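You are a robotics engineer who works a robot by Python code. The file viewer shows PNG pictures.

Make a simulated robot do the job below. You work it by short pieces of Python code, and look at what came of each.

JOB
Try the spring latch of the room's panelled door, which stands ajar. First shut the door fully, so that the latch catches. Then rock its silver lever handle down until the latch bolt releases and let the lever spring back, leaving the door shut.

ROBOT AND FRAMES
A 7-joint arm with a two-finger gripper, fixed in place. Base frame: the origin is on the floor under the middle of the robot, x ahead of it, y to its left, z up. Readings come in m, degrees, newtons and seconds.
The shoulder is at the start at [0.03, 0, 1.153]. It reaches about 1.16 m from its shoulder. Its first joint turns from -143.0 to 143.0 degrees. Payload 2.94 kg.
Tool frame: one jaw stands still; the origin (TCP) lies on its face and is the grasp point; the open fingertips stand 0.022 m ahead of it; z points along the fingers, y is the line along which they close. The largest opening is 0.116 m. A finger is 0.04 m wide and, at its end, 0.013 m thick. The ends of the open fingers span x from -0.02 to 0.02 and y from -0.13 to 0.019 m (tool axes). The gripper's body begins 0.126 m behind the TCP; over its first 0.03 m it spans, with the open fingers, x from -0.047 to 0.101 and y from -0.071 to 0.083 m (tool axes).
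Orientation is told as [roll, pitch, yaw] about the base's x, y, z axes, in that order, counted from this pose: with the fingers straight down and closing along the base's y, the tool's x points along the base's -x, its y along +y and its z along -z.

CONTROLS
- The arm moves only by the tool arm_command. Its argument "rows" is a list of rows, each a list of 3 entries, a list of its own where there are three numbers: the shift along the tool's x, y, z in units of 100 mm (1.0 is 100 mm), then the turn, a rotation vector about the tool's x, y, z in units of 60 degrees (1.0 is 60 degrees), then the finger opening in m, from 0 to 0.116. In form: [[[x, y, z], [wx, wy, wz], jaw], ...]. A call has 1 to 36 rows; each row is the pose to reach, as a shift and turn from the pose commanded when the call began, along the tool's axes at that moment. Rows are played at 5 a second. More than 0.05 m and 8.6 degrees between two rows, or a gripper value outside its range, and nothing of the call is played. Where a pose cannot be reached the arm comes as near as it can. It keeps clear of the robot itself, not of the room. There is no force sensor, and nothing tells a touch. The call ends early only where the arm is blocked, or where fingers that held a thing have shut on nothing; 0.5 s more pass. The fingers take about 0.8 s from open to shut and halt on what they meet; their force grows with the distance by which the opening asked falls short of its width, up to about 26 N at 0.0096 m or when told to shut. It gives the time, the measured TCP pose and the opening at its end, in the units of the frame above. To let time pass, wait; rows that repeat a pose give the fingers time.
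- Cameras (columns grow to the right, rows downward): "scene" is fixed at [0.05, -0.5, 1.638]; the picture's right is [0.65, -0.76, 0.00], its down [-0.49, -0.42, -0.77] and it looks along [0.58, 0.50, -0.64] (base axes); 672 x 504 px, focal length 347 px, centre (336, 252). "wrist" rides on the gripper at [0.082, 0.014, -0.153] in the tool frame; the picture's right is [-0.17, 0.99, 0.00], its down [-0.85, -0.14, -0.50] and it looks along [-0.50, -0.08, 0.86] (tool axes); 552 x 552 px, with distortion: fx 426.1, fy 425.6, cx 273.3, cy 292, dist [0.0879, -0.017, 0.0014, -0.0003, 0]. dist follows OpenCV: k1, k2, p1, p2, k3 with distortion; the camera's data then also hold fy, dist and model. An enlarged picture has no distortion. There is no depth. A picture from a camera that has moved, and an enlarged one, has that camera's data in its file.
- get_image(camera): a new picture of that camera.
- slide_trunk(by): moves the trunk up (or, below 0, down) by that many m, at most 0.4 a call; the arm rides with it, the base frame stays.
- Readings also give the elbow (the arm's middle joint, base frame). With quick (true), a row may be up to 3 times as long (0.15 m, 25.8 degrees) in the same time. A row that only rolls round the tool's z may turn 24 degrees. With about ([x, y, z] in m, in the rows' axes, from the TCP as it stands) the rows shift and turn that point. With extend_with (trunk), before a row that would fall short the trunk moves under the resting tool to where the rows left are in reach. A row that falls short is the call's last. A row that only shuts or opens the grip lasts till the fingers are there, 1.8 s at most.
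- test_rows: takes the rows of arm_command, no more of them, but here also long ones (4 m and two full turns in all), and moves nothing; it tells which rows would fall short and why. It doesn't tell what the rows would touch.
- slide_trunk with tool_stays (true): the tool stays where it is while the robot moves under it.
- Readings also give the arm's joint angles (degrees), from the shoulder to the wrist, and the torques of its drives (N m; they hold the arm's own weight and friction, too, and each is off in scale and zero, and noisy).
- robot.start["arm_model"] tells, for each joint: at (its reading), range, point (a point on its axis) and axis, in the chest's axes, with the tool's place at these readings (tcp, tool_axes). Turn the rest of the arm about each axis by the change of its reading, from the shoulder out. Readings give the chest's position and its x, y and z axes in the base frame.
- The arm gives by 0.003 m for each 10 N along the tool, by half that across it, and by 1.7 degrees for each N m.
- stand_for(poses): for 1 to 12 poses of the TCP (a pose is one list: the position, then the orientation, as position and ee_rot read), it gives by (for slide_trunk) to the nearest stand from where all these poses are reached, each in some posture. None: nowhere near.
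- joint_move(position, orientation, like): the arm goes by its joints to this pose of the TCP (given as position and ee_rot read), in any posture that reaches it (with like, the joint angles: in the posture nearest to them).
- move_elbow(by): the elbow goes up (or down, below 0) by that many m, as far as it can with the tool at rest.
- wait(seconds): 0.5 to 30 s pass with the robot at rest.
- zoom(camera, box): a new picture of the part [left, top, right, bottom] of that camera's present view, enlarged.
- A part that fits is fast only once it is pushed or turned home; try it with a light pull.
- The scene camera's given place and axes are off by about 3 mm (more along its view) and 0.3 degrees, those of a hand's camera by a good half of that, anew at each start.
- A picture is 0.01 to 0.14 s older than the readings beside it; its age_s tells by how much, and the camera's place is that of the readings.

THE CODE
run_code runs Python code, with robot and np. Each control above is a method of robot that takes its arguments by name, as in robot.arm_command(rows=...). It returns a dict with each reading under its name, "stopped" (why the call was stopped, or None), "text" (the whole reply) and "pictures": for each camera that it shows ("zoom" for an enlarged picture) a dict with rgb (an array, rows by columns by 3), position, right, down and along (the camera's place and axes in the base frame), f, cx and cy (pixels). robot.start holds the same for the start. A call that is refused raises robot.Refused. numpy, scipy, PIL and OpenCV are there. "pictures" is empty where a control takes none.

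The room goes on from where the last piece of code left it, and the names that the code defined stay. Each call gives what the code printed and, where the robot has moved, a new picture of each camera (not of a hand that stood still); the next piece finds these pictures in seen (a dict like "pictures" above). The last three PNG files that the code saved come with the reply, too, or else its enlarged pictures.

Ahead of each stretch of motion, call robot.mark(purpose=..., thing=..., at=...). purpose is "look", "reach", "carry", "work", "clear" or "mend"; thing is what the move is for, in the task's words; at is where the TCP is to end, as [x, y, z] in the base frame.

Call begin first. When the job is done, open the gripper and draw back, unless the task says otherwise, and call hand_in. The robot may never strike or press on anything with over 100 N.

Request:
begin()

```text
The code runs in /workdir/runs/start0.
t: 0.0
position: [0.3499, 0.5224, 1.1677]
ee_rot: [0.0, 0.2, 0.1]
width: 0.1162
joint angles: [-46.3, 15.7, -8.8, 12.6, 12.1, 27.1, 57.6]
joint torques: [0.87, -18.37, 3.79, -2.88, 0.12, 0.25, 0.17]
elbow: [0.2331, 0.3387, 1.5535]
trunk travel left (down, up): [-0.331, 0.159]
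chest position: [0.0015, 0.0021, 1.2362]
chest axes: [[1.0, -0.0002, -0.0012], [0.0002, 1.0, -0.002], [0.0012, 0.002, 1.0]]
at 0 s; pictures: scene, wrist
```

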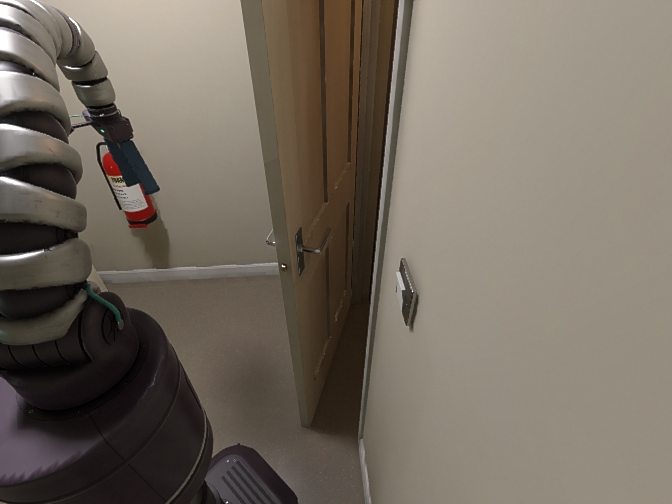

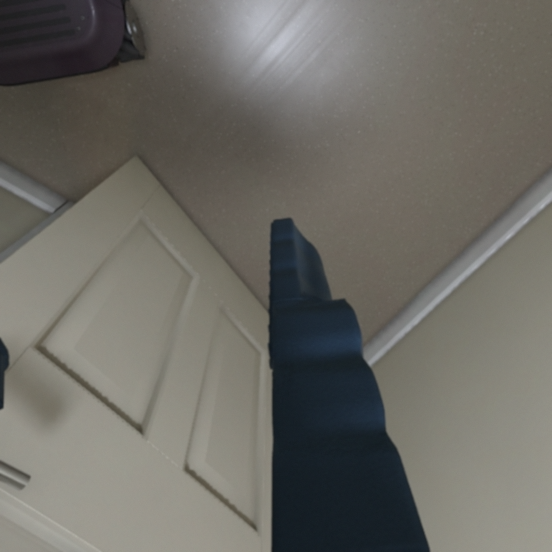

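```python
import json
from PIL import Image
s=robot.start
print(s.keys())
print(s['arm_model'])
for k,p in s['pictures'].items():
    print(k,{a:b for a,b in p.items() if a!='rgb'})
z1=robot.zoom(camera='scene',box=[240,200,352,300])
z2=robot.zoom(camera='scene',box=[230,220,450,504])
z3=robot.zoom(camera='wrist',box=[0,300,252,552])
for i,z in enumerate([z1,z2,z3]):
    p=z['pictures']['zoom'];print({a:b for a,b in p.items() if a!='rgb'},p['rgb'].shape)
```

```text
dict_keys(['stopped', 'text', 't', 'position', 'ee_rot', 'width', 'joint angles', 'joint torques', 'elbow', 'trunk travel left (down, up)', 'chest position', 'chest axes', 'pictures', 'arm_model'])
{'at': [-46.35, 15.69, -8.8, 12.64, 12.06, 27.05, 57.57], 'range': [[-141.0, 141.0], [-24.0, 37.0], [-36.0, 36.0], [-17.0, 37.0], [-164.0, 164.0], [-39.0, 39.0], [-172.0, 172.0]], 'point': [[0.0286, -0.0023, -0.084], [0.0655, 0.0363, 0.125], [0.1264, 0.1151, 0.2176], [0.2324, 0.3357, 0.3177], [0.2686, 0.3926, 0.3074], [0.3473, 0.5165, 0.1979], [0.3474, 0.5167, 0.1379]], 'axis': [[0.0012, 0.002, -1.0], [-2.1707, 2.0708, 0.0015], [0.9422, 0.9887, -1.461], [-3.3689, 1.993, -0.8238], [0.5304, 0.8343, -0.1503], [-2.5316, 1.6096, 0.0019], [0.0013, 0.0031, -1.0]], 'slides': [False, False, False, False, False, False, False], 'tcp': [0.3476, 0.5174, -0.0651], 'tool_axes': [[-1.0, 0.0003, -0.0013], [0.0003, 1.0, 0.0031], [0.0013, 0.0031, -1.0]]}
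scene {'position': array([ 0.05 , -0.5  ,  1.638]), 'right': array([ 0.6505, -0.7595,  0.    ]), 'down': array([-0.4864, -0.4166, -0.768 ]), 'along': array([ 0.5833,  0.4996, -0.6404]), 'f': 347.1, 'cx': 336.0, 'cy': 252.0, 'age_s': 0.084}
wrist {'position': array([0.2689, 0.538 , 1.3207]), 'right': array([ 0.1658,  0.9862, -0.0014]), 'down': array([ 0.8527, -0.1427,  0.5025]), 'along': array([ 0.4953, -0.0845, -0.8646]), 'f': 426.1, 'cx': 273.3, 'cy': 292.0, 'fy': 425.6, 'dist': array([ 0.0879, -0.017 ,  0.0014, -0.0003,  0.    ]), 'model': 'radial', 'age_s': 0.038}
{'position': array([ 0.05 , -0.5  ,  1.638]), 'right': array([ 0.6505, -0.7595,  0.    ]), 'down': array([-0.4864, -0.4166, -0.768 ]), 'along': array([ 0.5833,  0.4996, -0.6404]), 'f': 1749.6, 'cx': 537.6, 'cy': 262.1, 'age_s': 0.084} (504, 672, 3)
{'position': array([ 0.05 , -0.5  ,  1.638]), 'right': array([ 0.6505, -0.7595,  0.    ]), 'down': array([-0.4864, -0.4166, -0.768 ]), 'along': array([ 0.5833,  0.4996, -0.6404]), 'f': 616.0, 'cx': 328.9, 'cy': 56.8, 'age_s': 0.084} (504, 672, 3)
{'position': array([0.2689, 0.538 , 1.3207]), 'right': array([ 0.1658,  0.9862, -0.0014]), 'down': array([ 0.8527, -0.1427,  0.5025]), 'along': array([ 0.4953, -0.0845, -0.8646]), 'f': 960.8, 'cx': 597.7, 'cy': -17.1, 'age_s': 0.038} (552, 552, 3)
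at 0 s; pictures: 002_zoom.png, 003_zoom.png, 004_zoom.png
```

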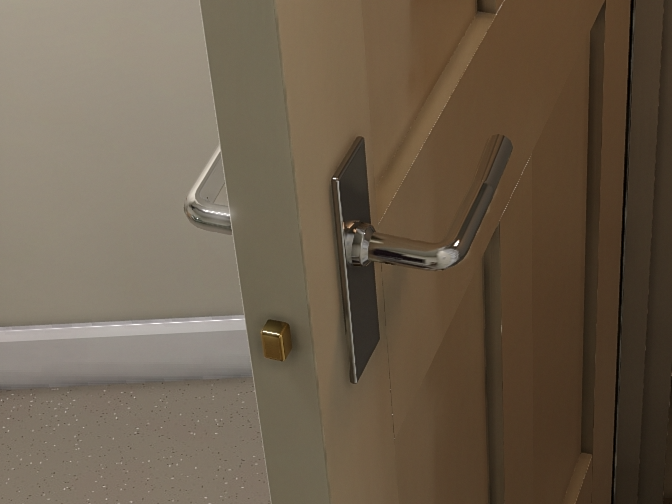

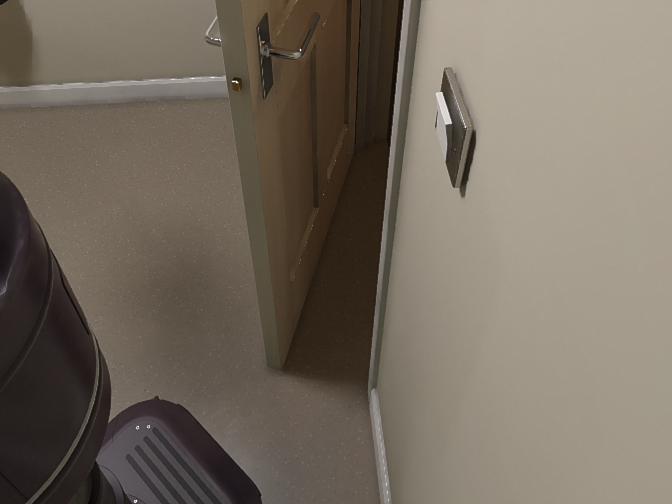

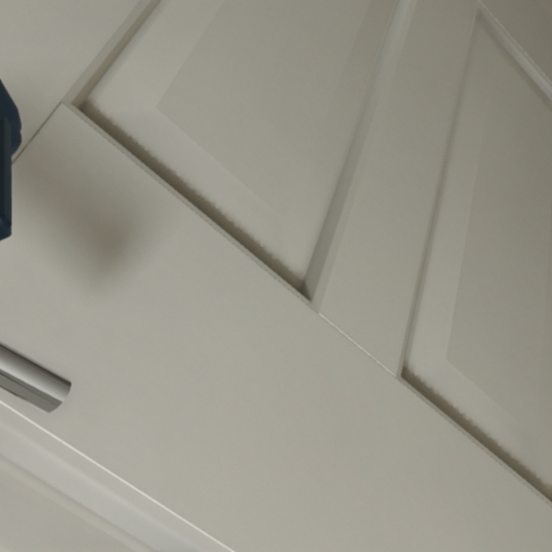

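```python
import cv2
from scipy.spatial.transform import Rotation as Rot
np.set_printoptions(precision=4,suppress=True)
def ray(p,u,v):
    if 'dist' in p and p['dist'] is not None:
        K=np.array([[p['f'],0,p['cx']],[0,p.get('fy',p['f']),p['cy']],[0,0,1]])
        x,y=cv2.undistortPoints(np.array([[[u,v]]],float),K,np.array(p['dist'])).ravel()
    else:
        x,y=(u-p['cx'])/p['f'],(v-p['cy'])/p['f']
    d=x*p['right']+y*p['down']+p['along']
    return np.array(p['position']),d/np.linalg.norm(d)
def onz(p,u,v,z=0):
    o,d=ray(p,u,v);return o+d*(z-o[2])/d[2]
def onplane(p,u,v,q,n):
    o,d=ray(p,u,v);return o+d*((np.array(q)-o)@n)/(d@n)
def proj(p,X):
    X=np.atleast_2d(X)-p['position']
    c=np.stack([X@p['right'],X@p['down'],X@p['along']],1)
    K=np.array([[p['f'],0,p['cx']],[0,p.get('fy',p['f']),p['cy']],[0,0,1]])
    D=np.array(p['dist']) if 'dist' in p else np.zeros(5)
    return cv2.projectPoints(c,np.zeros(3),np.zeros(3),K,D)[0].reshape(-1,2)
def tri(*rs):
    A=np.zeros((3,3));b=np.zeros(3)
    for o,d in rs:
        M=np.eye(3)-np.outer(d,d);A+=M;b+=M@o
    X=np.linalg.solve(A,b)
    return X,[round(float(np.linalg.norm(np.cross(X-o,d))),4) for o,d in rs]
S0=s['pictures']['scene'];W0=s['pictures']['wrist']
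Z1,Z2,Z3=[z['pictures']['zoom'] for z in (z1,z2,z3)]
print('door corner in',onz(Z2,267,366),'out',onz(Z2,281,369),'hinge out',onz(Z2,355,152))
print('wrist corner',onz(W0,137,155),onz(W0,268,309))
print(tri(ray(Z2,267,366),ray(W0,137,155)))
print('back wall',onz(S0,110,284),onz(S0,278,275),onz(W0,372,366),onz(W0,550,202))
print('door wall',onz(Z2,371,412),onz(Z2,381,500),onz(W0,0,160),onz(W0,66,198))
za=robot.zoom(camera='scene',box=[330,0,442,100])
zb=robot.zoom(camera='scene',box=[320,250,432,334])
zc=robot.zoom(camera='scene',box=[285,390,397,474])
```

```text
door corner in [0.4871 0.0857 0.    ] out [0.5053 0.0529 0.    ] hinge out [1.2059 0.3697 0.    ]
wrist corner [0.4918 0.0868 0.    ] [1.0935 0.3778 0.    ]
(array([ 0.4901,  0.0864, -0.0025]), [0.0022, 0.0022])
back wall [0.3147 1.7011 0.    ] [1.0982 0.9191 0.    ] [1.4237 0.7377 0.    ] [ 0.8478  1.3073 -0.    ]
door wall [ 0.5751 -0.1863  0.    ] [ 0.4459 -0.3138  0.    ] [ 0.4476 -0.3102  0.    ] [ 0.5838 -0.1719  0.    ]
at 0 s; pictures: 005_zoom.png, 006_zoom.png, 007_zoom.png
```

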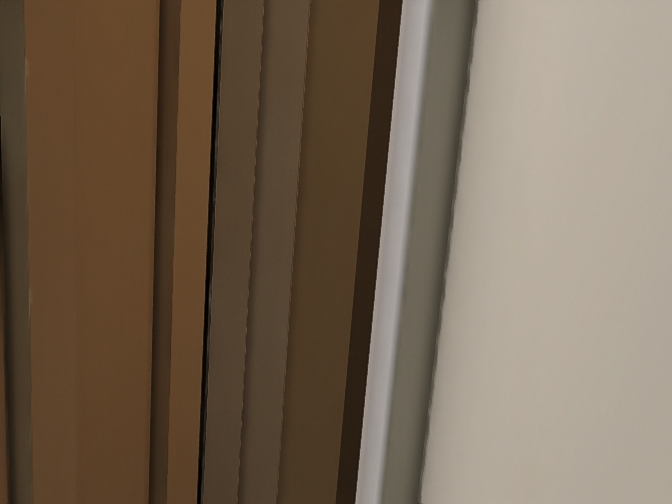

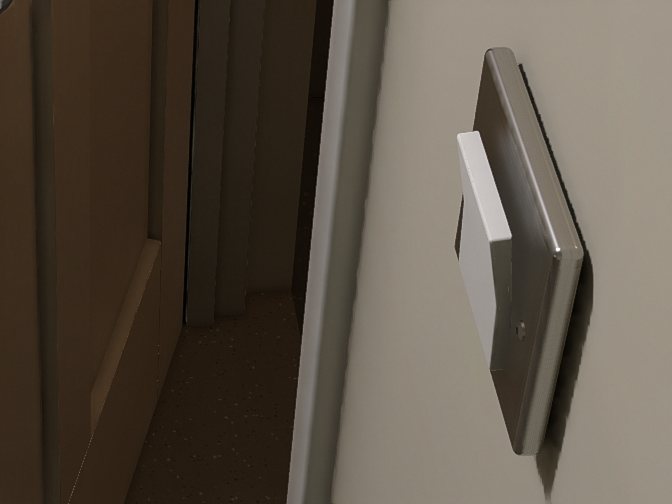

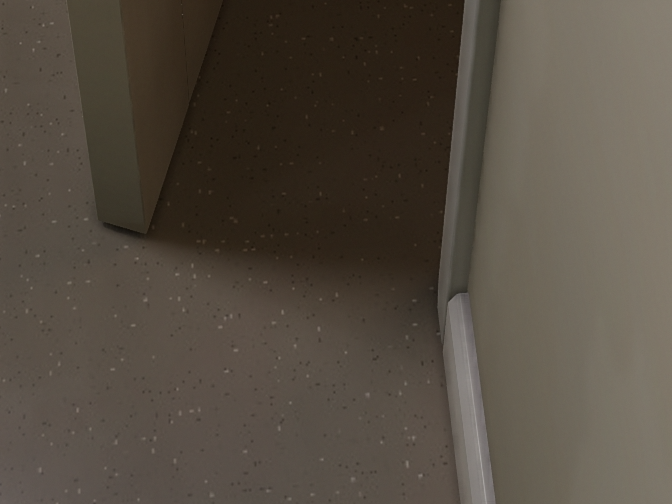

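```python
ZA,ZB,ZC=[z['pictures']['zoom'] for z in (za,zb,zc)]
for z in (0,0.008):
    print(z,'in',onz(ZC,99,221,z),'out',onz(ZC,146,234,z),'out line',onz(ZC,223,0,z),onz(ZB,126,503,z),'hinge',onz(ZB,183,324,z))
print('jamb',onz(ZB,187,326),onz(ZB,214,324),onz(ZB,215,318),onz(ZB,245,315),onz(ZB,247,293),onz(ZB,292,290))
print('archi',onz(ZC,443,345),onz(ZC,437,305),onz(ZC,459,503))
zd=robot.zoom(camera='wrist',box=[0,130,160,290])
ze=robot.zoom(camera='wrist',box=[0,430,92,522])
zf=robot.zoom(camera='scene',box=[258,215,338,285])
ZD,ZE,ZF=[z['pictures']['zoom'] for z in (zd,ze,zf)]
```

```text
0 in [ 0.4864  0.0825 -0.    ] out [0.5029 0.0484 0.    ] out line [0.6805 0.1309 0.    ] [1.0032 0.2786 0.    ] hinge [1.2157 0.3792 0.    ]
0.008 in [0.4843 0.0796 0.008 ] out [0.5006 0.0457 0.008 ] out line [0.6774 0.1278 0.008 ] [0.9985 0.2748 0.008 ] hinge [1.21   0.3749 0.008 ]
jamb [1.2162 0.3743 0.    ] [1.2367 0.3547 0.    ] [1.2439 0.359  0.    ] [1.2676 0.3377 0.    ] [ 1.2935  0.3549 -0.    ] [1.3279 0.3214 0.    ]
archi [ 0.5876 -0.1717  0.    ] [ 0.6067 -0.1514  0.    ] [ 0.5137 -0.2429  0.    ]
at 0 s; pictures: 008_zoom.png, 009_zoom.png, 010_zoom.png
```

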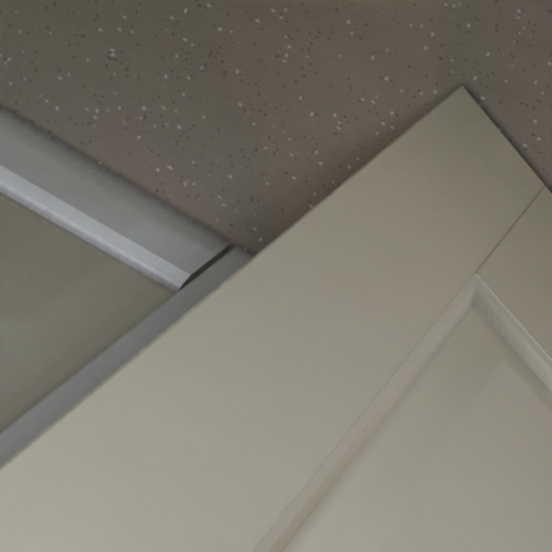

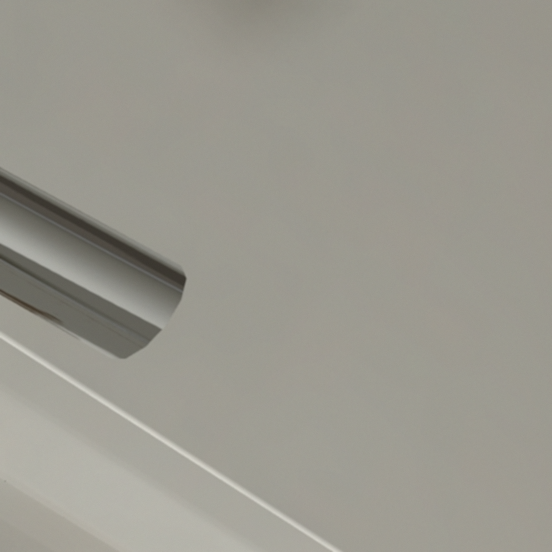

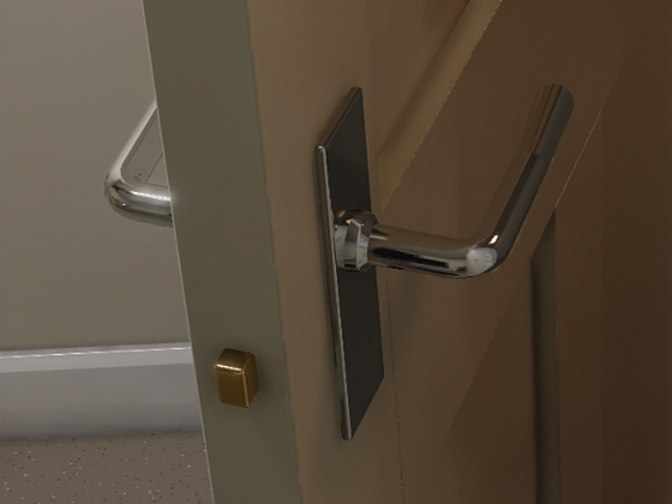

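```python
print(tri(ray(ZC,99,221),ray(ZD,463,86)))
a=np.radians(24.9);u=np.array([np.cos(a),np.sin(a),0]);n=np.array([-np.sin(a),np.cos(a),0]) # n into room
E=np.array([0.4843,0.0796,0])
def loc(X): return np.array([(X-E)@u,(X-E)@n,X[2]])
T=0.038
for nm,uv in dict(tl=(322,148),tr=(360,88),bl=(349,438),br=(384,375)).items():
    print(nm,loc(onplane(ZF,*uv,E-n*(T+0.005),n)))
print('bolt',loc(onplane(ZF,232,385,E-u*0.011,u)), 'edge',loc(onplane(ZF,209,500,E,u)),loc(onplane(ZF,301,500,E,u)),loc(onplane(ZF,142,0,E,u)),loc(onplane(ZF,246,0,E,u)))
for b in (0.055,0.06,0.065):
    print(b,'rose',loc(onplane(ZF,366,243,E+u*b,u)),'elbow',loc(onplane(ZF,482,259,E+u*b,u)),'in elbow',loc(onplane(ZF,120,194,E+u*b,u)))
for z in (0.98,0.99,1.0,1.01):
    print(z,'tip out',loc(onz(ZF,558,97,z)),'tip in',loc(onz(ZE,155,316,z)),loc(onz(ZE,0,232,z)))
```

```text
(array([ 0.49  ,  0.0839, -0.0043]), [0.0024, 0.0024])
tl [ 0.0393 -0.043   1.0833]
tr [ 0.0797 -0.043   1.0824]
bl [ 0.0395 -0.043   0.936 ]
br [ 0.0813 -0.043   0.9339]
bolt [-0.011  -0.0199  1.004 ] edge [0.     0.0026 0.9264] [ 0.     -0.0376  0.9373] [0.     0.0005 1.1658] [ 0.     -0.0379  1.1727]
0.055 rose [ 0.055  -0.0508  1.0276] elbow [ 0.055  -0.0978  1.0301] in elbow [0.055  0.0518 1.0298]
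0.06 rose [ 0.06   -0.0487  1.0232] elbow [ 0.06   -0.0961  1.0257] in elbow [0.06   0.0547 1.0255]
0.065 rose [ 0.065  -0.0465  1.0188] elbow [ 0.065  -0.0943  1.0214] in elbow [0.065  0.0575 1.0211]
0.98 tip out [ 0.2295 -0.0754  0.98  ] tip in [0.2107 0.0026 0.98  ] [ 0.1768 -0.0022  0.98  ]
0.99 tip out [ 0.2163 -0.0794  0.99  ] tip in [0.2045 0.0174 0.99  ] [0.1716 0.0127 0.99  ]
1.0 tip out [ 0.2031 -0.0835  1.    ] tip in [0.1982 0.0322 1.    ] [0.1663 0.0277 1.    ]
1.01 tip out [ 0.19   -0.0876  1.01  ] tip in [0.1919 0.047  1.01  ] [0.1611 0.0426 1.01  ]
at 0 s; pictures: none, as the robot has not moved
```

```python
from scipy.spatial.transform import Slerp
R0=np.diag([-1.,1,-1]);UP=np.array([0,0,1.])
def Rof(e): return Rot.from_euler('xyz',e,degrees=True).as_matrix()@R0
def eof(R): return Rot.from_matrix(R@R0).as_euler('xyz',degrees=True)
cmd=[np.array(s['position']),Rof(s['ee_rot'])]
def mkrows(poses,c=None):
    p0,Rc=c or cmd
    return [[list(map(float,Rc.T@(p-p0)/0.1)),list(map(float,Rot.from_matrix(Rc.T@R).as_rotvec(degrees=True)/60)),float(j)] for p,R,j in poses]
Wd=0.785
H=E+u*Wd
def frame(adeg):
    a=np.radians(adeg);return np.array([np.cos(a),np.sin(a),0]),np.array([-np.sin(a),np.cos(a),0])
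G=dict(b=0.06,z=1.02,off=0.055,r=0.0095,g=0.085)
def grip(adeg,th=0,back=0,lift=0,tilt=0,flip=False):
    uu,nn=frame(adeg)
    sp=H-uu*(Wd-G['b'])+UP*G['z']+nn*G['off']
    Rl=Rot.from_rotvec(nn*np.radians(th)).as_matrix()  # u goes down
    R=np.stack([uu,UP,-nn],1)@Rot.from_euler('x',tilt,degrees=True).as_matrix()
    if flip: R=R@np.diag([-1.,-1,1])
    R=Rl@R
    p=sp+Rl@uu*G['g']+R[:,1]*(G['r']+lift)-R[:,2]*back
    return p,R
print(grip(45,40)[0],grip(45,0)[0],grip(25,0,tilt=20)[1])
for flip in (False,True):
  for tilt in (0,20):
    ps=[(*grip(24.9,0,0.1,0.02,tilt,flip),0.06),(*grip(24.9,0,0,0,tilt,flip),0.06)]+[(*grip(a_,0,0,0,tilt,flip),0.06) for a_ in (35,45)]+[(*grip(45,t,0,0,tilt,flip),0.06) for t in (25,50)]
    r=robot.test_rows(rows=mkrows(ps));print(flip,tilt,r['text'])
```

```text
[ 0.6951 -0.0133  0.9726] [ 0.7049 -0.0035  1.0295] [[ 0.9063  0.1445  0.3971]
 [ 0.4226 -0.31   -0.8517]
 [ 0.      0.9397 -0.342 ]]
False 0 would fall short: row 1, 2, 3, 4, 5, 6 (row 1: joint 3, 7 at its end (1 is at the shoulder); short by 0.146 m and 71.0 degrees; another posture of the arm reaches the last pose; with extend_with the robot looks for a place from which the rows are in reach)
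False 20 would fall short: row 1, 2, 3, 4, 5, 6 (row 1: joint 3, 7 at its end (1 is at the shoulder); short by 0.124 m and 58.0 degrees; another posture of the arm reaches the last pose; with extend_with the robot looks for a place from which the rows are in reach)
True 0 would fall short: row 1, 2 (row 1: joint 6 at its end (1 is at the shoulder); short by 0.148 m and 38.0 degrees; another posture of the arm reaches the last pose; with extend_with the robot looks for a place from which the rows are in reach)
True 20 every row is in reach
at 0 s; pictures: scene, wrist
```

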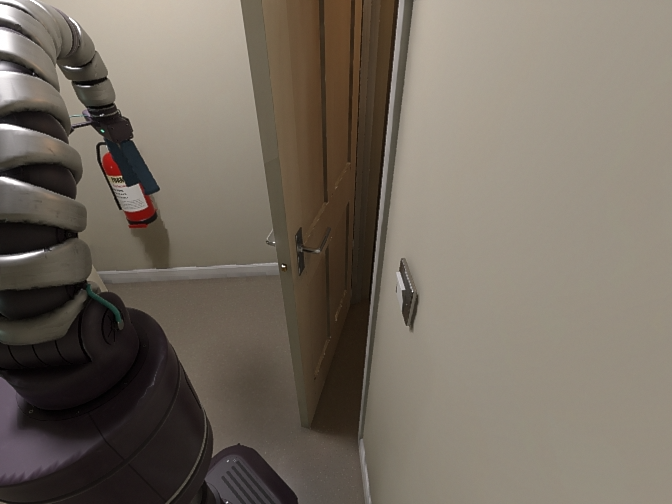

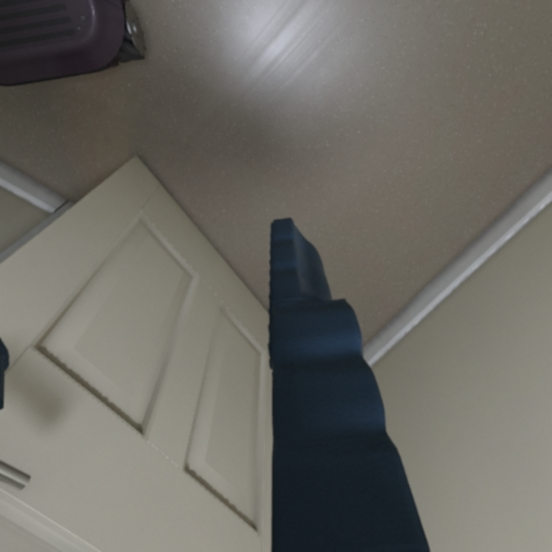

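```python
from scipy.optimize import least_squares
M=s['arm_model'];q0=np.array(M['at']);rng=np.array(M['range'])
def fk(q,ch=np.array(s['chest position'])):
    R=np.eye(3);t=np.zeros(3);pts=[]
    for i in range(7):
        p=np.array(M['point'][i]);ax=np.array(M['axis'][i])
        pts.append(R@p+t+ch)
        Ri=Rot.from_rotvec(ax*np.radians(q[i]-q0[i])).as_matrix()
        t=R@(p-Ri@p)+t;R=R@Ri
    return R@np.array(M['tcp'])+t+ch,R@np.array(M['tool_axes']).T,np.array(pts)
sc=np.array([np.linalg.norm(a) for a in M['axis']])
def ik(p,R,qi,dz=0):
    ch=np.array(s['chest position'])+UP*dz
    def f(q):
        a,b,_=fk(q,ch);return np.r_[(a-p)*1000,Rot.from_matrix(b@R.T).as_rotvec(degrees=True)*3,(q-qi)*sc*0.01]
    r=least_squares(f,np.clip(qi,rng[:,0]+.1,rng[:,1]-.1),bounds=(rng[:,0],rng[:,1]));return r.x,np.linalg.norm(r.fun[:6])
for flip in (False,True):
  for tilt in (15,30):
    qi=q0.copy()
    if not flip: qi[6]=-120
    print(flip,tilt)
    for ps in [grip(24.9,0,0.1,0.02,tilt,flip),grip(24.9,0,0,0,tilt,flip),grip(45,0,0,0,tilt,flip),grip(45,45,0,0,tilt,flip)]:
        qi,e=ik(*ps,qi);print('  ',np.round(qi,1),round(e,2),fk(qi)[2][3],fk(qi)[2][5])
```

```text
False 15
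   [ -49.3   32.1   -4.7    1.8  -65.7   39.  -155.5] 2.65 [0.2673 0.3549 1.234 ] [0.4448 0.4989 1.1444]
   [ -51.9   32.6    2.1    4.2  -65.7   34.4 -149.5] 0.01 [0.2972 0.3284 1.2245] [0.4867 0.4187 1.0972]
   [ -71.    35.2   27.2    5.   -77.9   17.6 -155.6] 0.01 [0.3107 0.2215 1.2033] [0.5269 0.1743 1.0972]
   [ -26.3   33.7   -1.5   11.   -88.3   26.3 -172. ] 0.05 [0.3925 0.2048 1.2044] [0.5478 0.1953 1.0145]
False 30
   [ -37.5   25.   -10.9    9.6  -43.1   33.9 -142.6] 0.01 [0.3089 0.3442 1.3735] [0.4664 0.4623 1.227 ]
   [ -31.1   27.1  -11.    10.5  -47.4   30.7 -138.6] 0.0 [0.3445 0.3106 1.332 ] [0.4987 0.3928 1.1597]
   [   1.9   25.   -23.9   18.   -67.6   18.2 -125.6] 0.01 [0.4055 0.1827 1.3581] [0.5471 0.1541 1.1597]
   [ -17.9   30.9   -6.6   12.7  -76.7   24.9 -172. ] 23.96 [0.4167 0.196  1.2582] [0.5629 0.1892 1.0612]
True 15
   [-48.7  33.9  -6.1   1.1 -64.7  38.   27.8] 17.87 [0.2526 0.3485 1.2014] [0.4207 0.4966 1.1013]
   [-40.   34.6  -6.1   1.3 -68.5  36.7  27. ] 0.12 [0.2976 0.3065 1.1873] [0.4846 0.4231 1.0791]
   [  2.6  29.2 -24.2  16.7 -82.   25.   64.1] 0.01 [0.3975 0.1807 1.2895] [0.5236 0.1779 1.079 ]
   [ -7.2  34.1 -13.9  11.4 -87.1  28.7  10.2] 0.01 [0.3955 0.1741 1.2026] [0.5354 0.1897 1.0016]
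True 30
   [-43.2  28.6  -7.8   5.9 -47.8  35.5  34.6] 0.01 [0.2945 0.3544 1.305 ] [0.4541 0.489  1.176 ]
   [-35.8  28.1  -7.8   9.6 -49.7  30.8  40.7] 0.0 [0.3386 0.3183 1.3134] [0.4948 0.4014 1.1433]
   [ -1.6  25.8 -21.5  18.5 -72.2  18.4  58.8] 0.01 [0.4081 0.1912 1.3477] [0.5405 0.1609 1.1433]
   [-12.2  33.4  -9.9   6.8 -71.   28.8 -11. ] 0.02 [0.4046 0.1779 1.2118] [0.5845 0.2049 1.0471]
at 0 s; pictures: none, as the robot has not moved
```

```python
TILT=20
def gp(a,th=0,back=0,lift=0): return grip(a,th,back,lift,TILT,True)
def ease(N):
    t=np.arange(1,N+1)/N;return 0.5*t+0.5*(3*t**2-2*t**3)
jaw=[0.116];log=[]
def play(poses,**k):
    r=robot.arm_command(rows=mkrows(poses),**k)
    cmd[0],cmd[1]=poses[-1][0].copy(),poses[-1][1].copy();jaw[0]=poses[-1][2]
    ep=cmd[1].T@(np.array(r['position'])-cmd[0]);er=Rot.from_matrix(cmd[1].T@Rof(r['ee_rot'])).as_rotvec(degrees=True)
    print(r['text']);print('err tool mm',np.round(ep*1000,1),'rot',np.round(er,2),'stopped',r['stopped'])
    log.append(r);return r
def line(p,R,j,N):
    sl=Slerp([0,1],Rot.from_matrix([cmd[1],R]))
    return [(cmd[0]+(p-cmd[0])*t,sl(min(t,1)).as_matrix(),jaw[0]+(j-jaw[0])*t) for t in ease(N)]
p,R=gp(24.9,0,0.08,0.012)
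ps=line(p,R,0.044,16)
t=robot.test_rows(rows=mkrows(ps));print(t['text'])
if 'every row' in t['text']:
    robot.mark(purpose='reach',thing='silver lever handle',at=list(map(float,p)))
    r=play(ps)
```

```text
every row is in reach
t: 4.5
position: [0.5583, 0.2641, 1.0292]
ee_rot: [-70.3, 0.0, 24.6]
width: 0.0432
joint angles: [-46.9, 29.6, -6.9, 8.1, -52.7, 35.7, 43.8]
joint torques: [0.9, -21.06, 0.88, 0.27, -2.01, 0.96, 0.12]
elbow: [0.3125, 0.4029, 1.2828]
joints allow a turn about the tool's z of: [130.0, -210.0]
trunk travel left (down, up): [-0.331, 0.159]
chest position: [0.002, 0.0021, 1.2364]
chest axes: [[1.0, 0.0, -0.0016], [0.0, 1.0, -0.0021], [0.0016, 0.0021, 1.0]]
err tool mm [ 0.2 -2.4  0.6] rot [0.3  0.28 0.1 ] stopped None
at 5 s; pictures: scene, wrist
```

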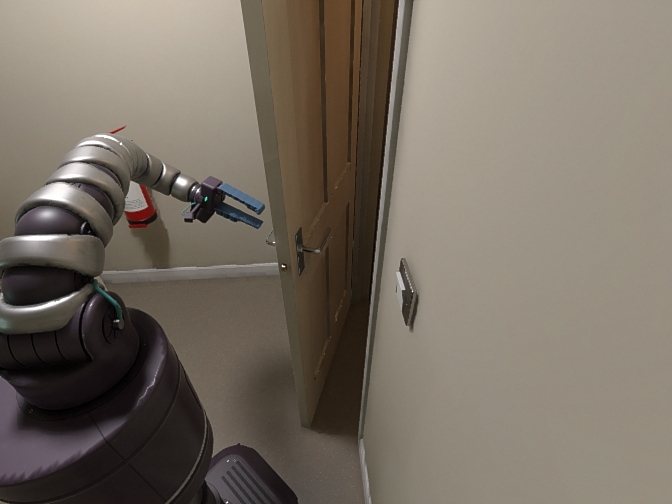

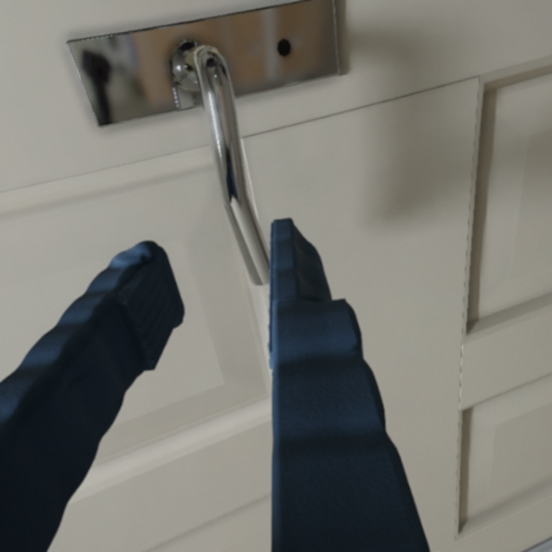

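```python
W1=seen['wrist'];S1=seen['scene']
ZG=robot.zoom(camera='wrist',box=[50,0,350,300])['pictures']['zoom']
ZH=robot.zoom(camera='wrist',box=[170,170,300,300])['pictures']['zoom']
ZI=robot.zoom(camera='scene',box=[200,180,312,264])['pictures']['zoom']
```

```text
at 5 s; pictures: 019_zoom.png, 020_zoom.png, 021_zoom.png
```

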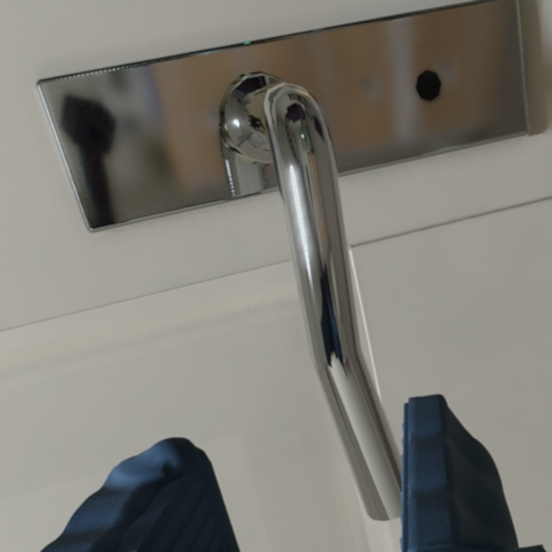

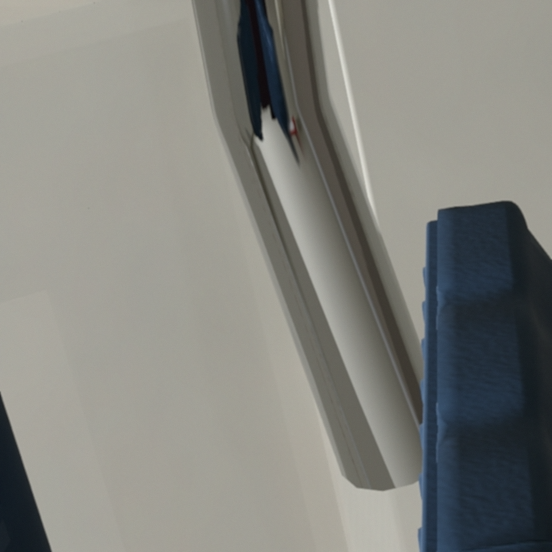

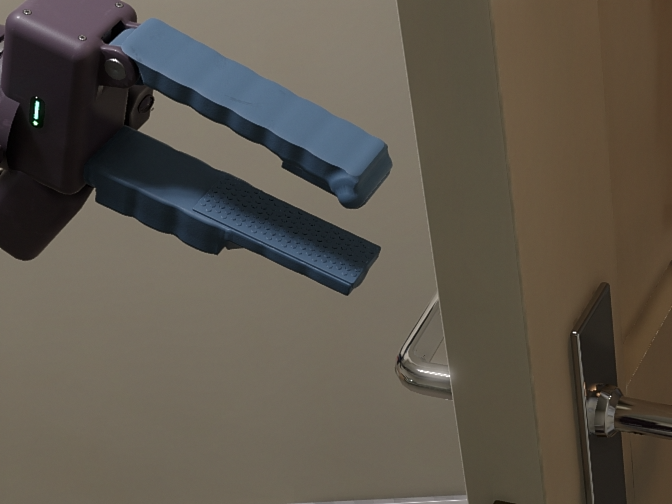

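```python
def T2(*a):
    X,e=tri(*a);return loc(X),e
print('elbow',T2(ray(ZG,293,108),ray(ZF,122,190)))
print('tip',T2(ray(ZH,388,470),ray(ZE,155,316)))
print('panel corner1',T2(ray(W1,479,77),ray(Z3,63,102)))
print('panel corner2',T2(ray(W1,466,338),ray(Z3,319,313)))
print('panel corner3',T2(ray(W1,460,408),ray(Z3,397,376)))
for nm,uv in dict(tl=(38,82),tr=(90,231),br=(530,135),rose=(258,118),key=(428,85)).items():
    print(nm,loc(onplane(ZG,*uv,E+n*0.005,n)))
for off in (0.045,0.05,0.055):
  print(off,[loc(onplane(ZG,*uv,E+n*off,n)) for uv in [(293,108),(308,180),(322,260),(342,360),(385,510)]])
  print(' dia',np.linalg.norm(onplane(ZG,279,185,E+n*off,n)-onplane(ZG,338,175,E+n*off,n)))
for uv in [(482,259),(510,225),(540,152),(558,97)]:
    print(loc(onz(ZF,*uv,1.025)),loc(onplane(ZF,*uv,E-n*0.094,n)))
```

```text
elbow (array([0.0669, 0.058 , 1.0202]), [0.0011, 0.0011])
tip (array([0.1875, 0.0557, 1.0163]), [0.0007, 0.0007])
panel corner1 (array([0.1112, 0.0137, 0.8288]), [0.0015, 0.0015])
panel corner2 (array([ 0.3849, -0.0345,  0.779 ]), [0.0009, 0.0009])
panel corner3 (array([ 0.4577, -0.0083,  0.8048]), [0.0, 0.0])
tl [0.048  0.005  1.0787]
tr [0.0886 0.005  1.0788]
br [0.0891 0.005  0.9273]
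rose [0.0676 0.005  1.0196]
key [0.0679 0.005  0.9623]
0.045 [array([0.0663, 0.045 , 1.0166]), array([0.0843, 0.045 , 1.0167]), array([0.1061, 0.045 , 1.0176]), array([0.1365, 0.045 , 1.0181]), array([0.1917, 0.045 , 1.0145])]
 dia 0.017147950227559654
0.05 [array([0.0662, 0.05  , 1.0177]), array([0.0839, 0.05  , 1.0178]), array([0.1052, 0.05  , 1.0187]), array([0.1349, 0.05  , 1.0192]), array([0.189 , 0.05  , 1.0157])]
 dia 0.01679022874001799
0.055 [array([0.0661, 0.055 , 1.0187]), array([0.0834, 0.055 , 1.0188]), array([0.1043, 0.055 , 1.0197]), array([0.1334, 0.055 , 1.0202]), array([0.1863, 0.055 , 1.0168])]
 dia 0.0164325072524761
[ 0.0609 -0.0958  1.025 ] [ 0.0658 -0.094   1.0206]
[ 0.0836 -0.0999  1.025 ] [ 0.1011 -0.094   1.0102]
[ 0.1319 -0.0975  1.025 ] [ 0.1428 -0.094   1.0164]
[ 0.1702 -0.0937  1.025 ] [ 0.1691 -0.094   1.0258]
at 5 s; pictures: none, as the robot has not moved
```

```python
Wd=0.787;H=E+u*Wd
G=dict(b=0.0675,z=1.0195,off=0.056,r=0.0082,g=0.088,dz=-0.0007,slope=3)
def gp(adeg,th=0,back=0,lift=0):
    uu,nn=frame(adeg)
    sp=H-uu*(Wd-G['b'])+UP*G['z']+nn*G['off']
    Rl=Rot.from_rotvec(nn*np.radians(th)).as_matrix()
    R=Rot.from_rotvec(nn*np.radians(th+G['slope'])).as_matrix()@np.stack([uu,UP,-nn],1)@Rot.from_euler('x',TILT,degrees=True).as_matrix()@np.diag([-1.,-1,1])
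    p=sp+Rl@(uu*G['g']+UP*G['dz'])+R[:,1]*(G['r']+lift)-R[:,2]*(back-0.003)
    return p,R
cmd[0]=np.array(r['position']);cmd[1]=Rof(r['ee_rot'])
ps=line(*gp(24.9,0,0.006,0.008),0.044,7)
ps+=[(*gp(24.9,0,0.001,0.003),0.038),(*gp(24.9,0,0,0),0.03),(*gp(24.9,0,0,0),0.0)]
robot.mark(purpose='reach',thing='silver lever handle',at=list(map(float,ps[-1][0])))
r=play(ps)
ZJ=robot.zoom(camera='scene',box=[220,190,332,274])['pictures']['zoom']
```

```text
t: 7.1
position: [0.5998, 0.1947, 1.0087]
ee_rot: [-69.9, 3.1, 25.3]
width: 0.0119
joint angles: [-42.7, 29.0, -4.9, 10.7, -56.1, 32.3, 43.5]
joint torques: [1.09, -22.82, 1.27, -2.67, -2.21, 1.13, 0.29]
elbow: [0.3523, 0.3654, 1.2821]
joints allow a turn about the tool's z of: [150.0, -210.0]
trunk travel left (down, up): [-0.331, 0.159]
chest position: [0.003, 0.0007, 1.237]
chest axes: [[1.0, 0.0, -0.0018], [0.0, 1.0, -0.0019], [0.0018, 0.0019, 1.0]]
err tool mm [1.7 1.3 0.7] rot [-0.08 -0.34 -0.23] stopped None
at 7 s; pictures: scene, wrist, 023_zoom.png
```

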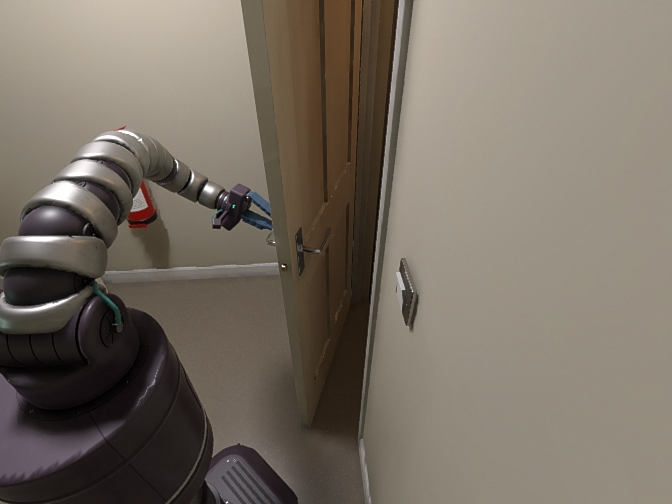

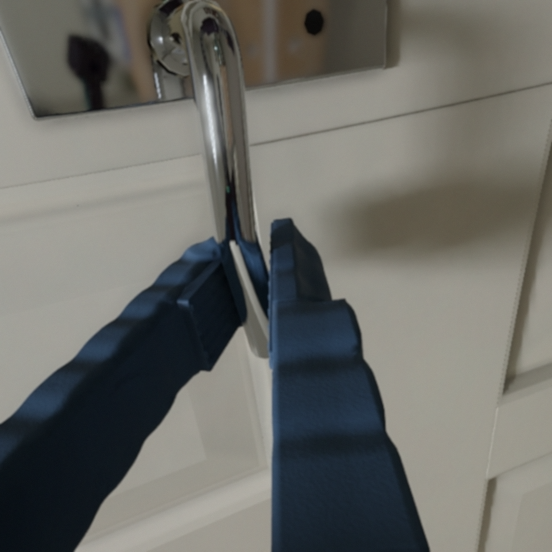

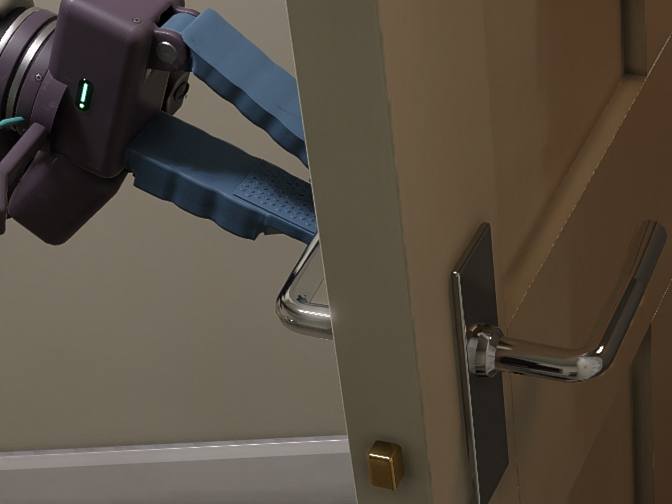

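```python
W2=seen['wrist'];S2=seen['scene']
ZK=robot.zoom(camera='wrist',box=[160,195,340,375])['pictures']['zoom']
ZL=robot.zoom(camera='scene',box=[258,215,338,285])['pictures']['zoom']
ZM=robot.zoom(camera='wrist',box=[0,0,400,400])['pictures']['zoom']
print('key',T2(ray(W2,314,22),ray(ZG,428,85)),'tr',T2(ray(W2,36,119),ray(ZG,90,231)),'br',T2(ray(W2,386,69),ray(ZG,530,135)))
print('tip',T2(ray(W2,262,350),ray(ZH,388,470)))
```

```text
key (array([0.0675, 0.0171, 0.967 ]), [0.0002, 0.0002]) tr (array([0.0881, 0.0057, 1.0786]), [0.0005, 0.0005]) br (array([0.0882, 0.0138, 0.9317]), [0.0001, 0.0001])
tip (array([0.1882, 0.0531, 1.0169]), [0.0009, 0.0009])
at 7 s; pictures: 025_zoom.png, 026_zoom.png, 027_zoom.png
```

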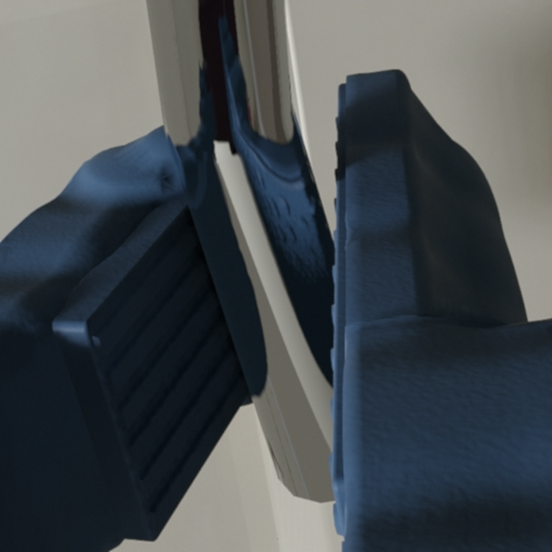

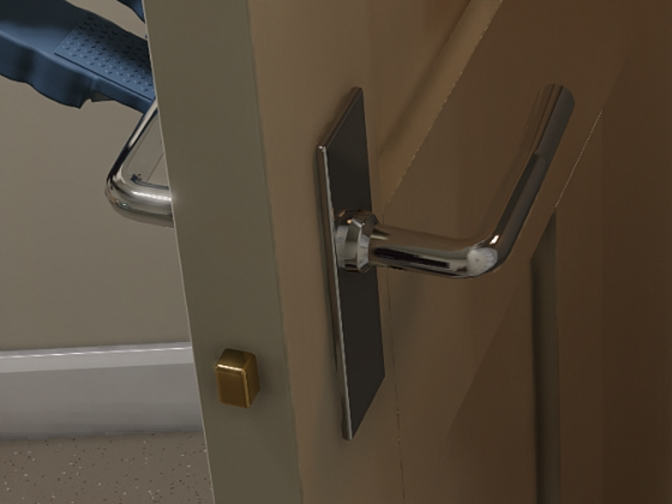

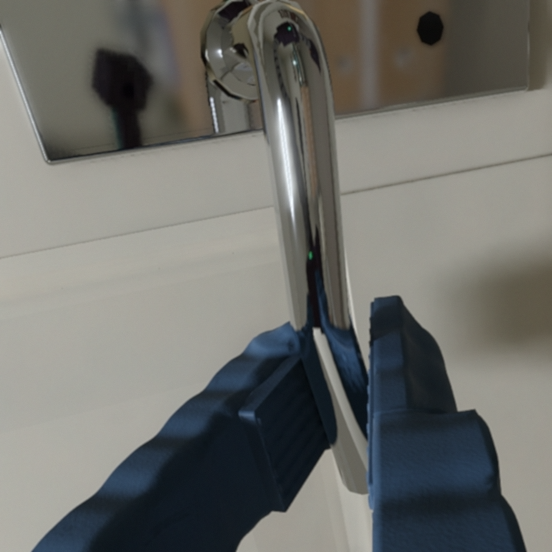

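```python
N=22;t=np.arange(1,N+1)/N;e=0.2*t+0.8*(3*t**2-2*t**3)
A1=45.0
ps=[(*gp(24.9+(A1-24.9)*x),0.0) for x in e]
tt=robot.test_rows(rows=mkrows(ps));print(tt['text'])
if 'every row' in tt['text']:
    robot.mark(purpose='work',thing='panelled door',at=list(map(float,ps[-1][0])))
    r=play(ps)
    ZN=robot.zoom(camera='scene',box=[300,190,412,274])['pictures']['zoom']
    ZO=robot.zoom(camera='scene',box=[270,270,450,470])['pictures']['zoom']
    ZP=robot.zoom(camera='wrist',box=[0,0,400,400])['pictures']['zoom']
```

```text
every row is in reach
t: 12.0
position: [0.7053, 0.0135, 1.0091]
ee_rot: [-70.0, 3.5, 46.6]
width: 0.0098
joint angles: [-15.7, 23.7, -12.7, 22.4, -86.2, 20.6, 67.2]
joint torques: [16.04, -34.06, 17.08, 5.13, 0.29, 19.64, 0.53]
elbow: [0.4117, 0.2133, 1.3239]
joints allow a turn about the tool's z of: [120.0, -240.0]
trunk travel left (down, up): [-0.331, 0.159]
chest position: [0.0005, 0.0053, 1.2371]
chest axes: [[1.0, 0.0006, -0.0007], [-0.0006, 1.0, -0.0035], [0.0007, 0.0035, 1.0]]
err tool mm [ -2.5   4.7 -10.5] rot [ 0.09 -1.33 -1.02] stopped None
at 12 s; pictures: scene, wrist, 030_zoom.png, 031_zoom.png, 032_zoom.png
```

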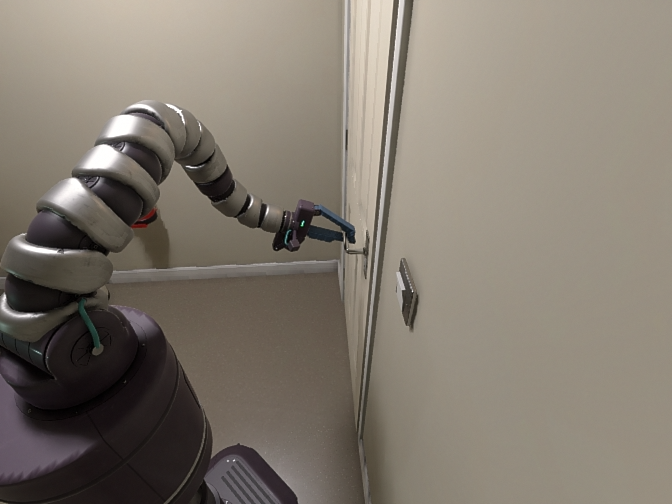

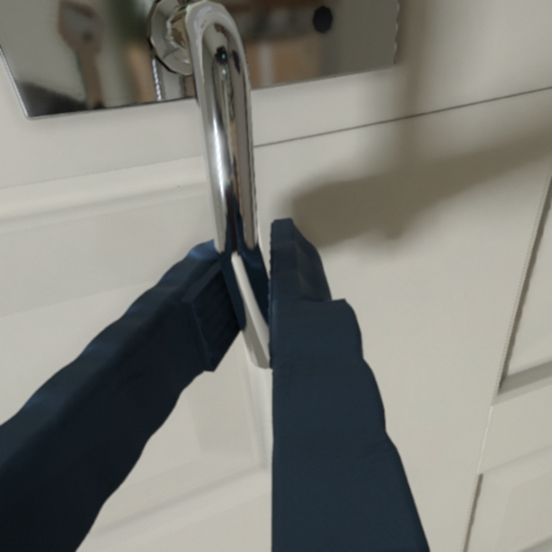

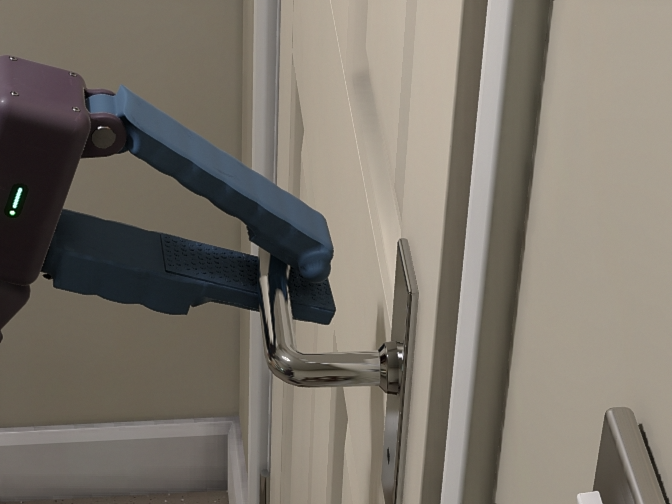

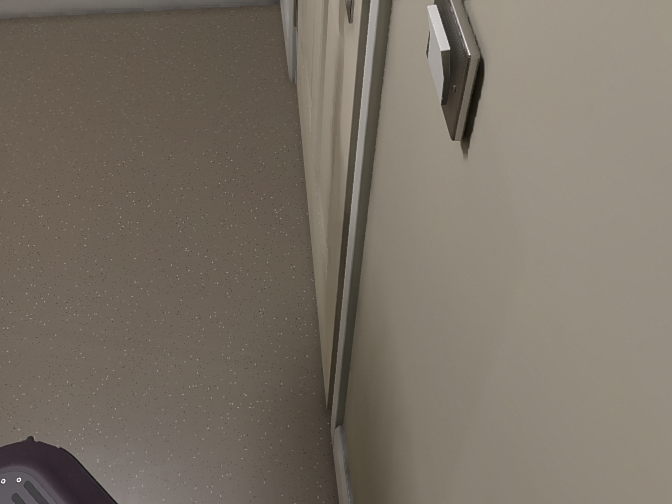

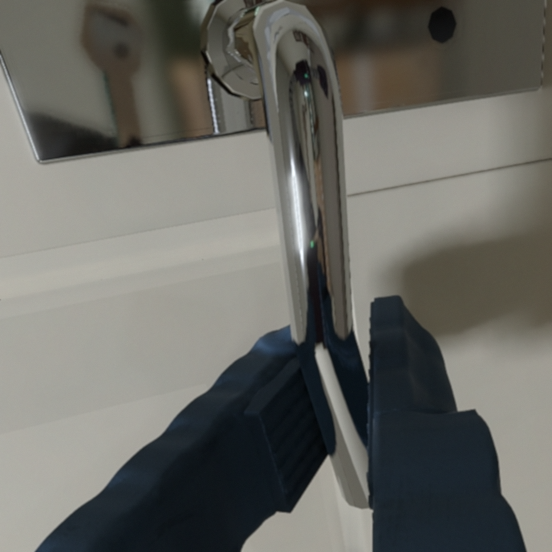

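```python
W3=seen['wrist'];S3=seen['scene']
u45,n45=frame(45)
def l45(X): return np.array([(X-H)@u45,(X-H)@n45,X[2]])
def jac(q):
    p,R,_=fk(q);J=[]
    for i in range(7):
        d=np.zeros(7);d[i]=0.01
        a,b,_=fk(q+d);J.append(np.r_[a-p,Rot.from_matrix(b@R.T).as_rotvec()]/np.radians(0.01))
    return np.array(J)
q=np.array(r['joint angles']);J=jac(q);print(J)
print('short',l45(np.array(r['position']))-l45(cmd[0]))
print('plate top near',l45(onz(ZN,414,287,1.0833)),'far',l45(onz(ZN,399,239,1.0824)))
ZQ=robot.zoom(camera='scene',box=[315,380,405,460])['pictures']['zoom']
ZR=robot.zoom(camera='scene',box=[305,260,395,340])['pictures']['zoom']
Image.fromarray(ZQ['rgb']).save('q.png');Image.fromarray(ZR['rgb']).save('r.png')
Image.fromarray(ZF['rgb'][330:425,190:285]).resize((760,760),Image.BICUBIC).save('bolt.png')
```

```text
[[ 0.0058 -0.6749 -0.0013  0.0012  0.002  -1.    ]
 [-0.7507 -0.208  -1.7934 -0.8118  2.8881  0.0048]
 [-0.1545 -0.7602 -0.1232  0.6262  0.1791 -1.8909]
 [-1.0242 -0.9184 -0.3468 -2.5394  3.0407 -0.5529]
 [-0.2368 -0.1879 -0.0987  0.3182  0.0942 -0.9433]
 [-0.0027 -0.364   0.7    -2.2338 -1.7731 -0.9305]
 [ 0.      0.0001 -0.0001  0.6675 -0.6616 -0.3415]]
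short [ 0.0024  0.0115 -0.001 ]
plate top near [-0.7416  0.0257  1.0833] far [-0.7046  0.0268  1.0824]
at 12 s; pictures: q.png, r.png, bolt.png
```

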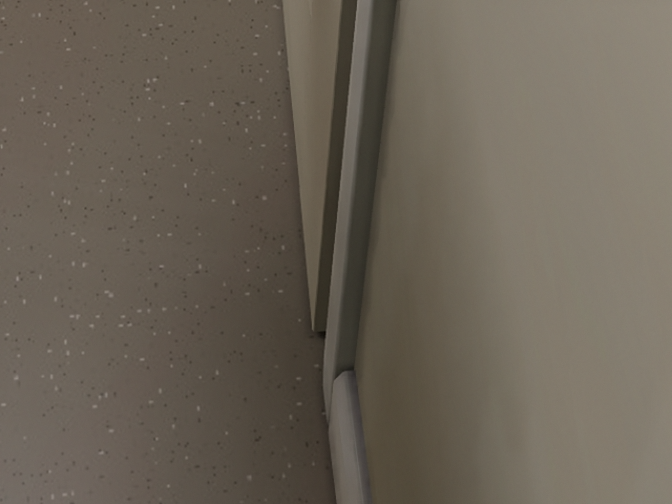

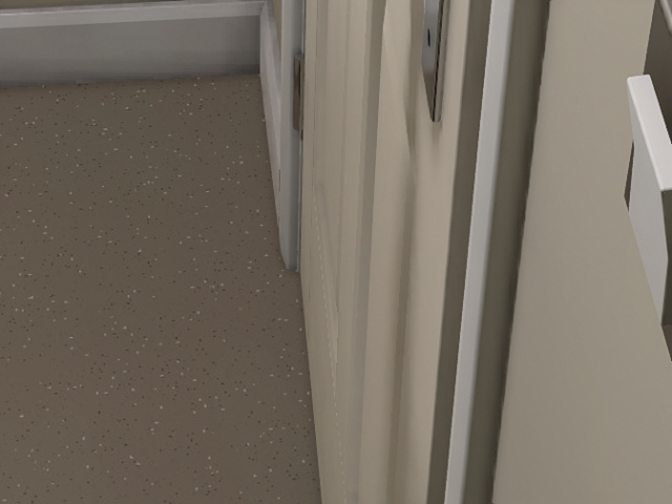

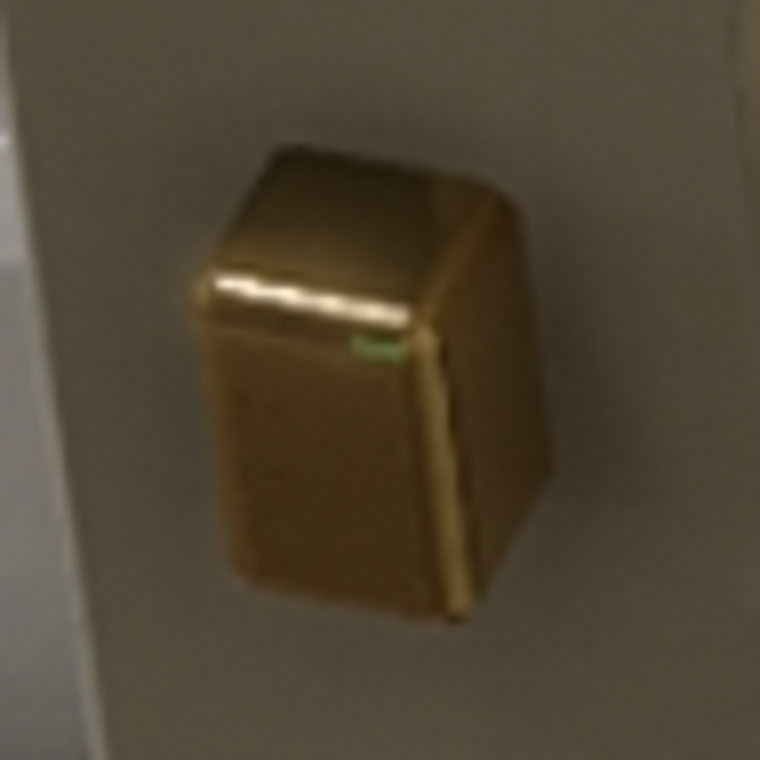

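```python
for z in (0,0.008):
    print('door bottom',z,[l45(onz(*a,z)) for a in [(ZQ,313,331),(ZQ,283,0),(ZR,321,503),(ZR,301,270)]])
print('near architrave',l45(onz(ZQ,329,424)),l45(onz(ZQ,323,385)),'skirt',l45(onz(ZQ,337,503)))
print('far architrave',l45(onz(ZR,286,269)),l45(onz(ZR,298,271)),l45(onz(ZR,281,250)),'skirt',l45(onz(ZR,261,75)))
print('knuckle',l45(onplane(ZR,299,90,H,u45)),l45(onplane(ZR,294,90,H,u45)),l45(onplane(ZR,304,90,H,u45)))
dt=np.array(r['joint torques'])-np.array([1,-24,1.3,-3,-2.2,1.1,.3])
F=np.linalg.lstsq(J[:6,:3]/sc[:6,None],dt[:6]/sc[:6],rcond=None)[0];print('F',F,F@u45,F@n45,np.linalg.norm(F))
print('edge',l45(onplane(ZN,448,250,H-0.78*u45,u45)),l45(onplane(ZN,466,250,H-0.78*u45,u45)))
ZS=robot.zoom(camera='scene',box=[345,225,401,281])['pictures']['zoom']
ZT=robot.zoom(camera='scene',box=[320,90,420,190])['pictures']['zoom']
```

```text
door bottom 0 [array([-0.78  ,  0.0229,  0.    ]), array([-0.5217,  0.0156,  0.    ]), array([-0.2755,  0.0106, -0.    ]), array([ 0.0023,  0.0019, -0.    ])]
door bottom 0.008 [array([-0.7833,  0.0236,  0.008 ]), array([-0.5262,  0.0164,  0.008 ]), array([-0.2813,  0.0114,  0.008 ]), array([-0.0048,  0.0027,  0.008 ])]
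near architrave [-0.8429  0.0193  0.    ] [-0.817   0.0203  0.    ] skirt [-0.8931  0.0203  0.    ]
far architrave [0.0047 0.0167 0.    ] [0.0012 0.005  0.    ] [0.0304 0.0194 0.    ] skirt [0.2878 0.0184 0.    ]
knuckle [0.     0.0079 0.2489] [-0.      0.0125  0.2493] [0.     0.0033 0.2486]
F [  5.5816 -22.5637   7.2003] -12.008156466681001 -19.901682537109707 24.333448741750527
edge [-0.78    0.0204  1.1314] [-0.78   0.013  1.131]
at 12 s; pictures: 036_zoom.png, 037_zoom.png
```

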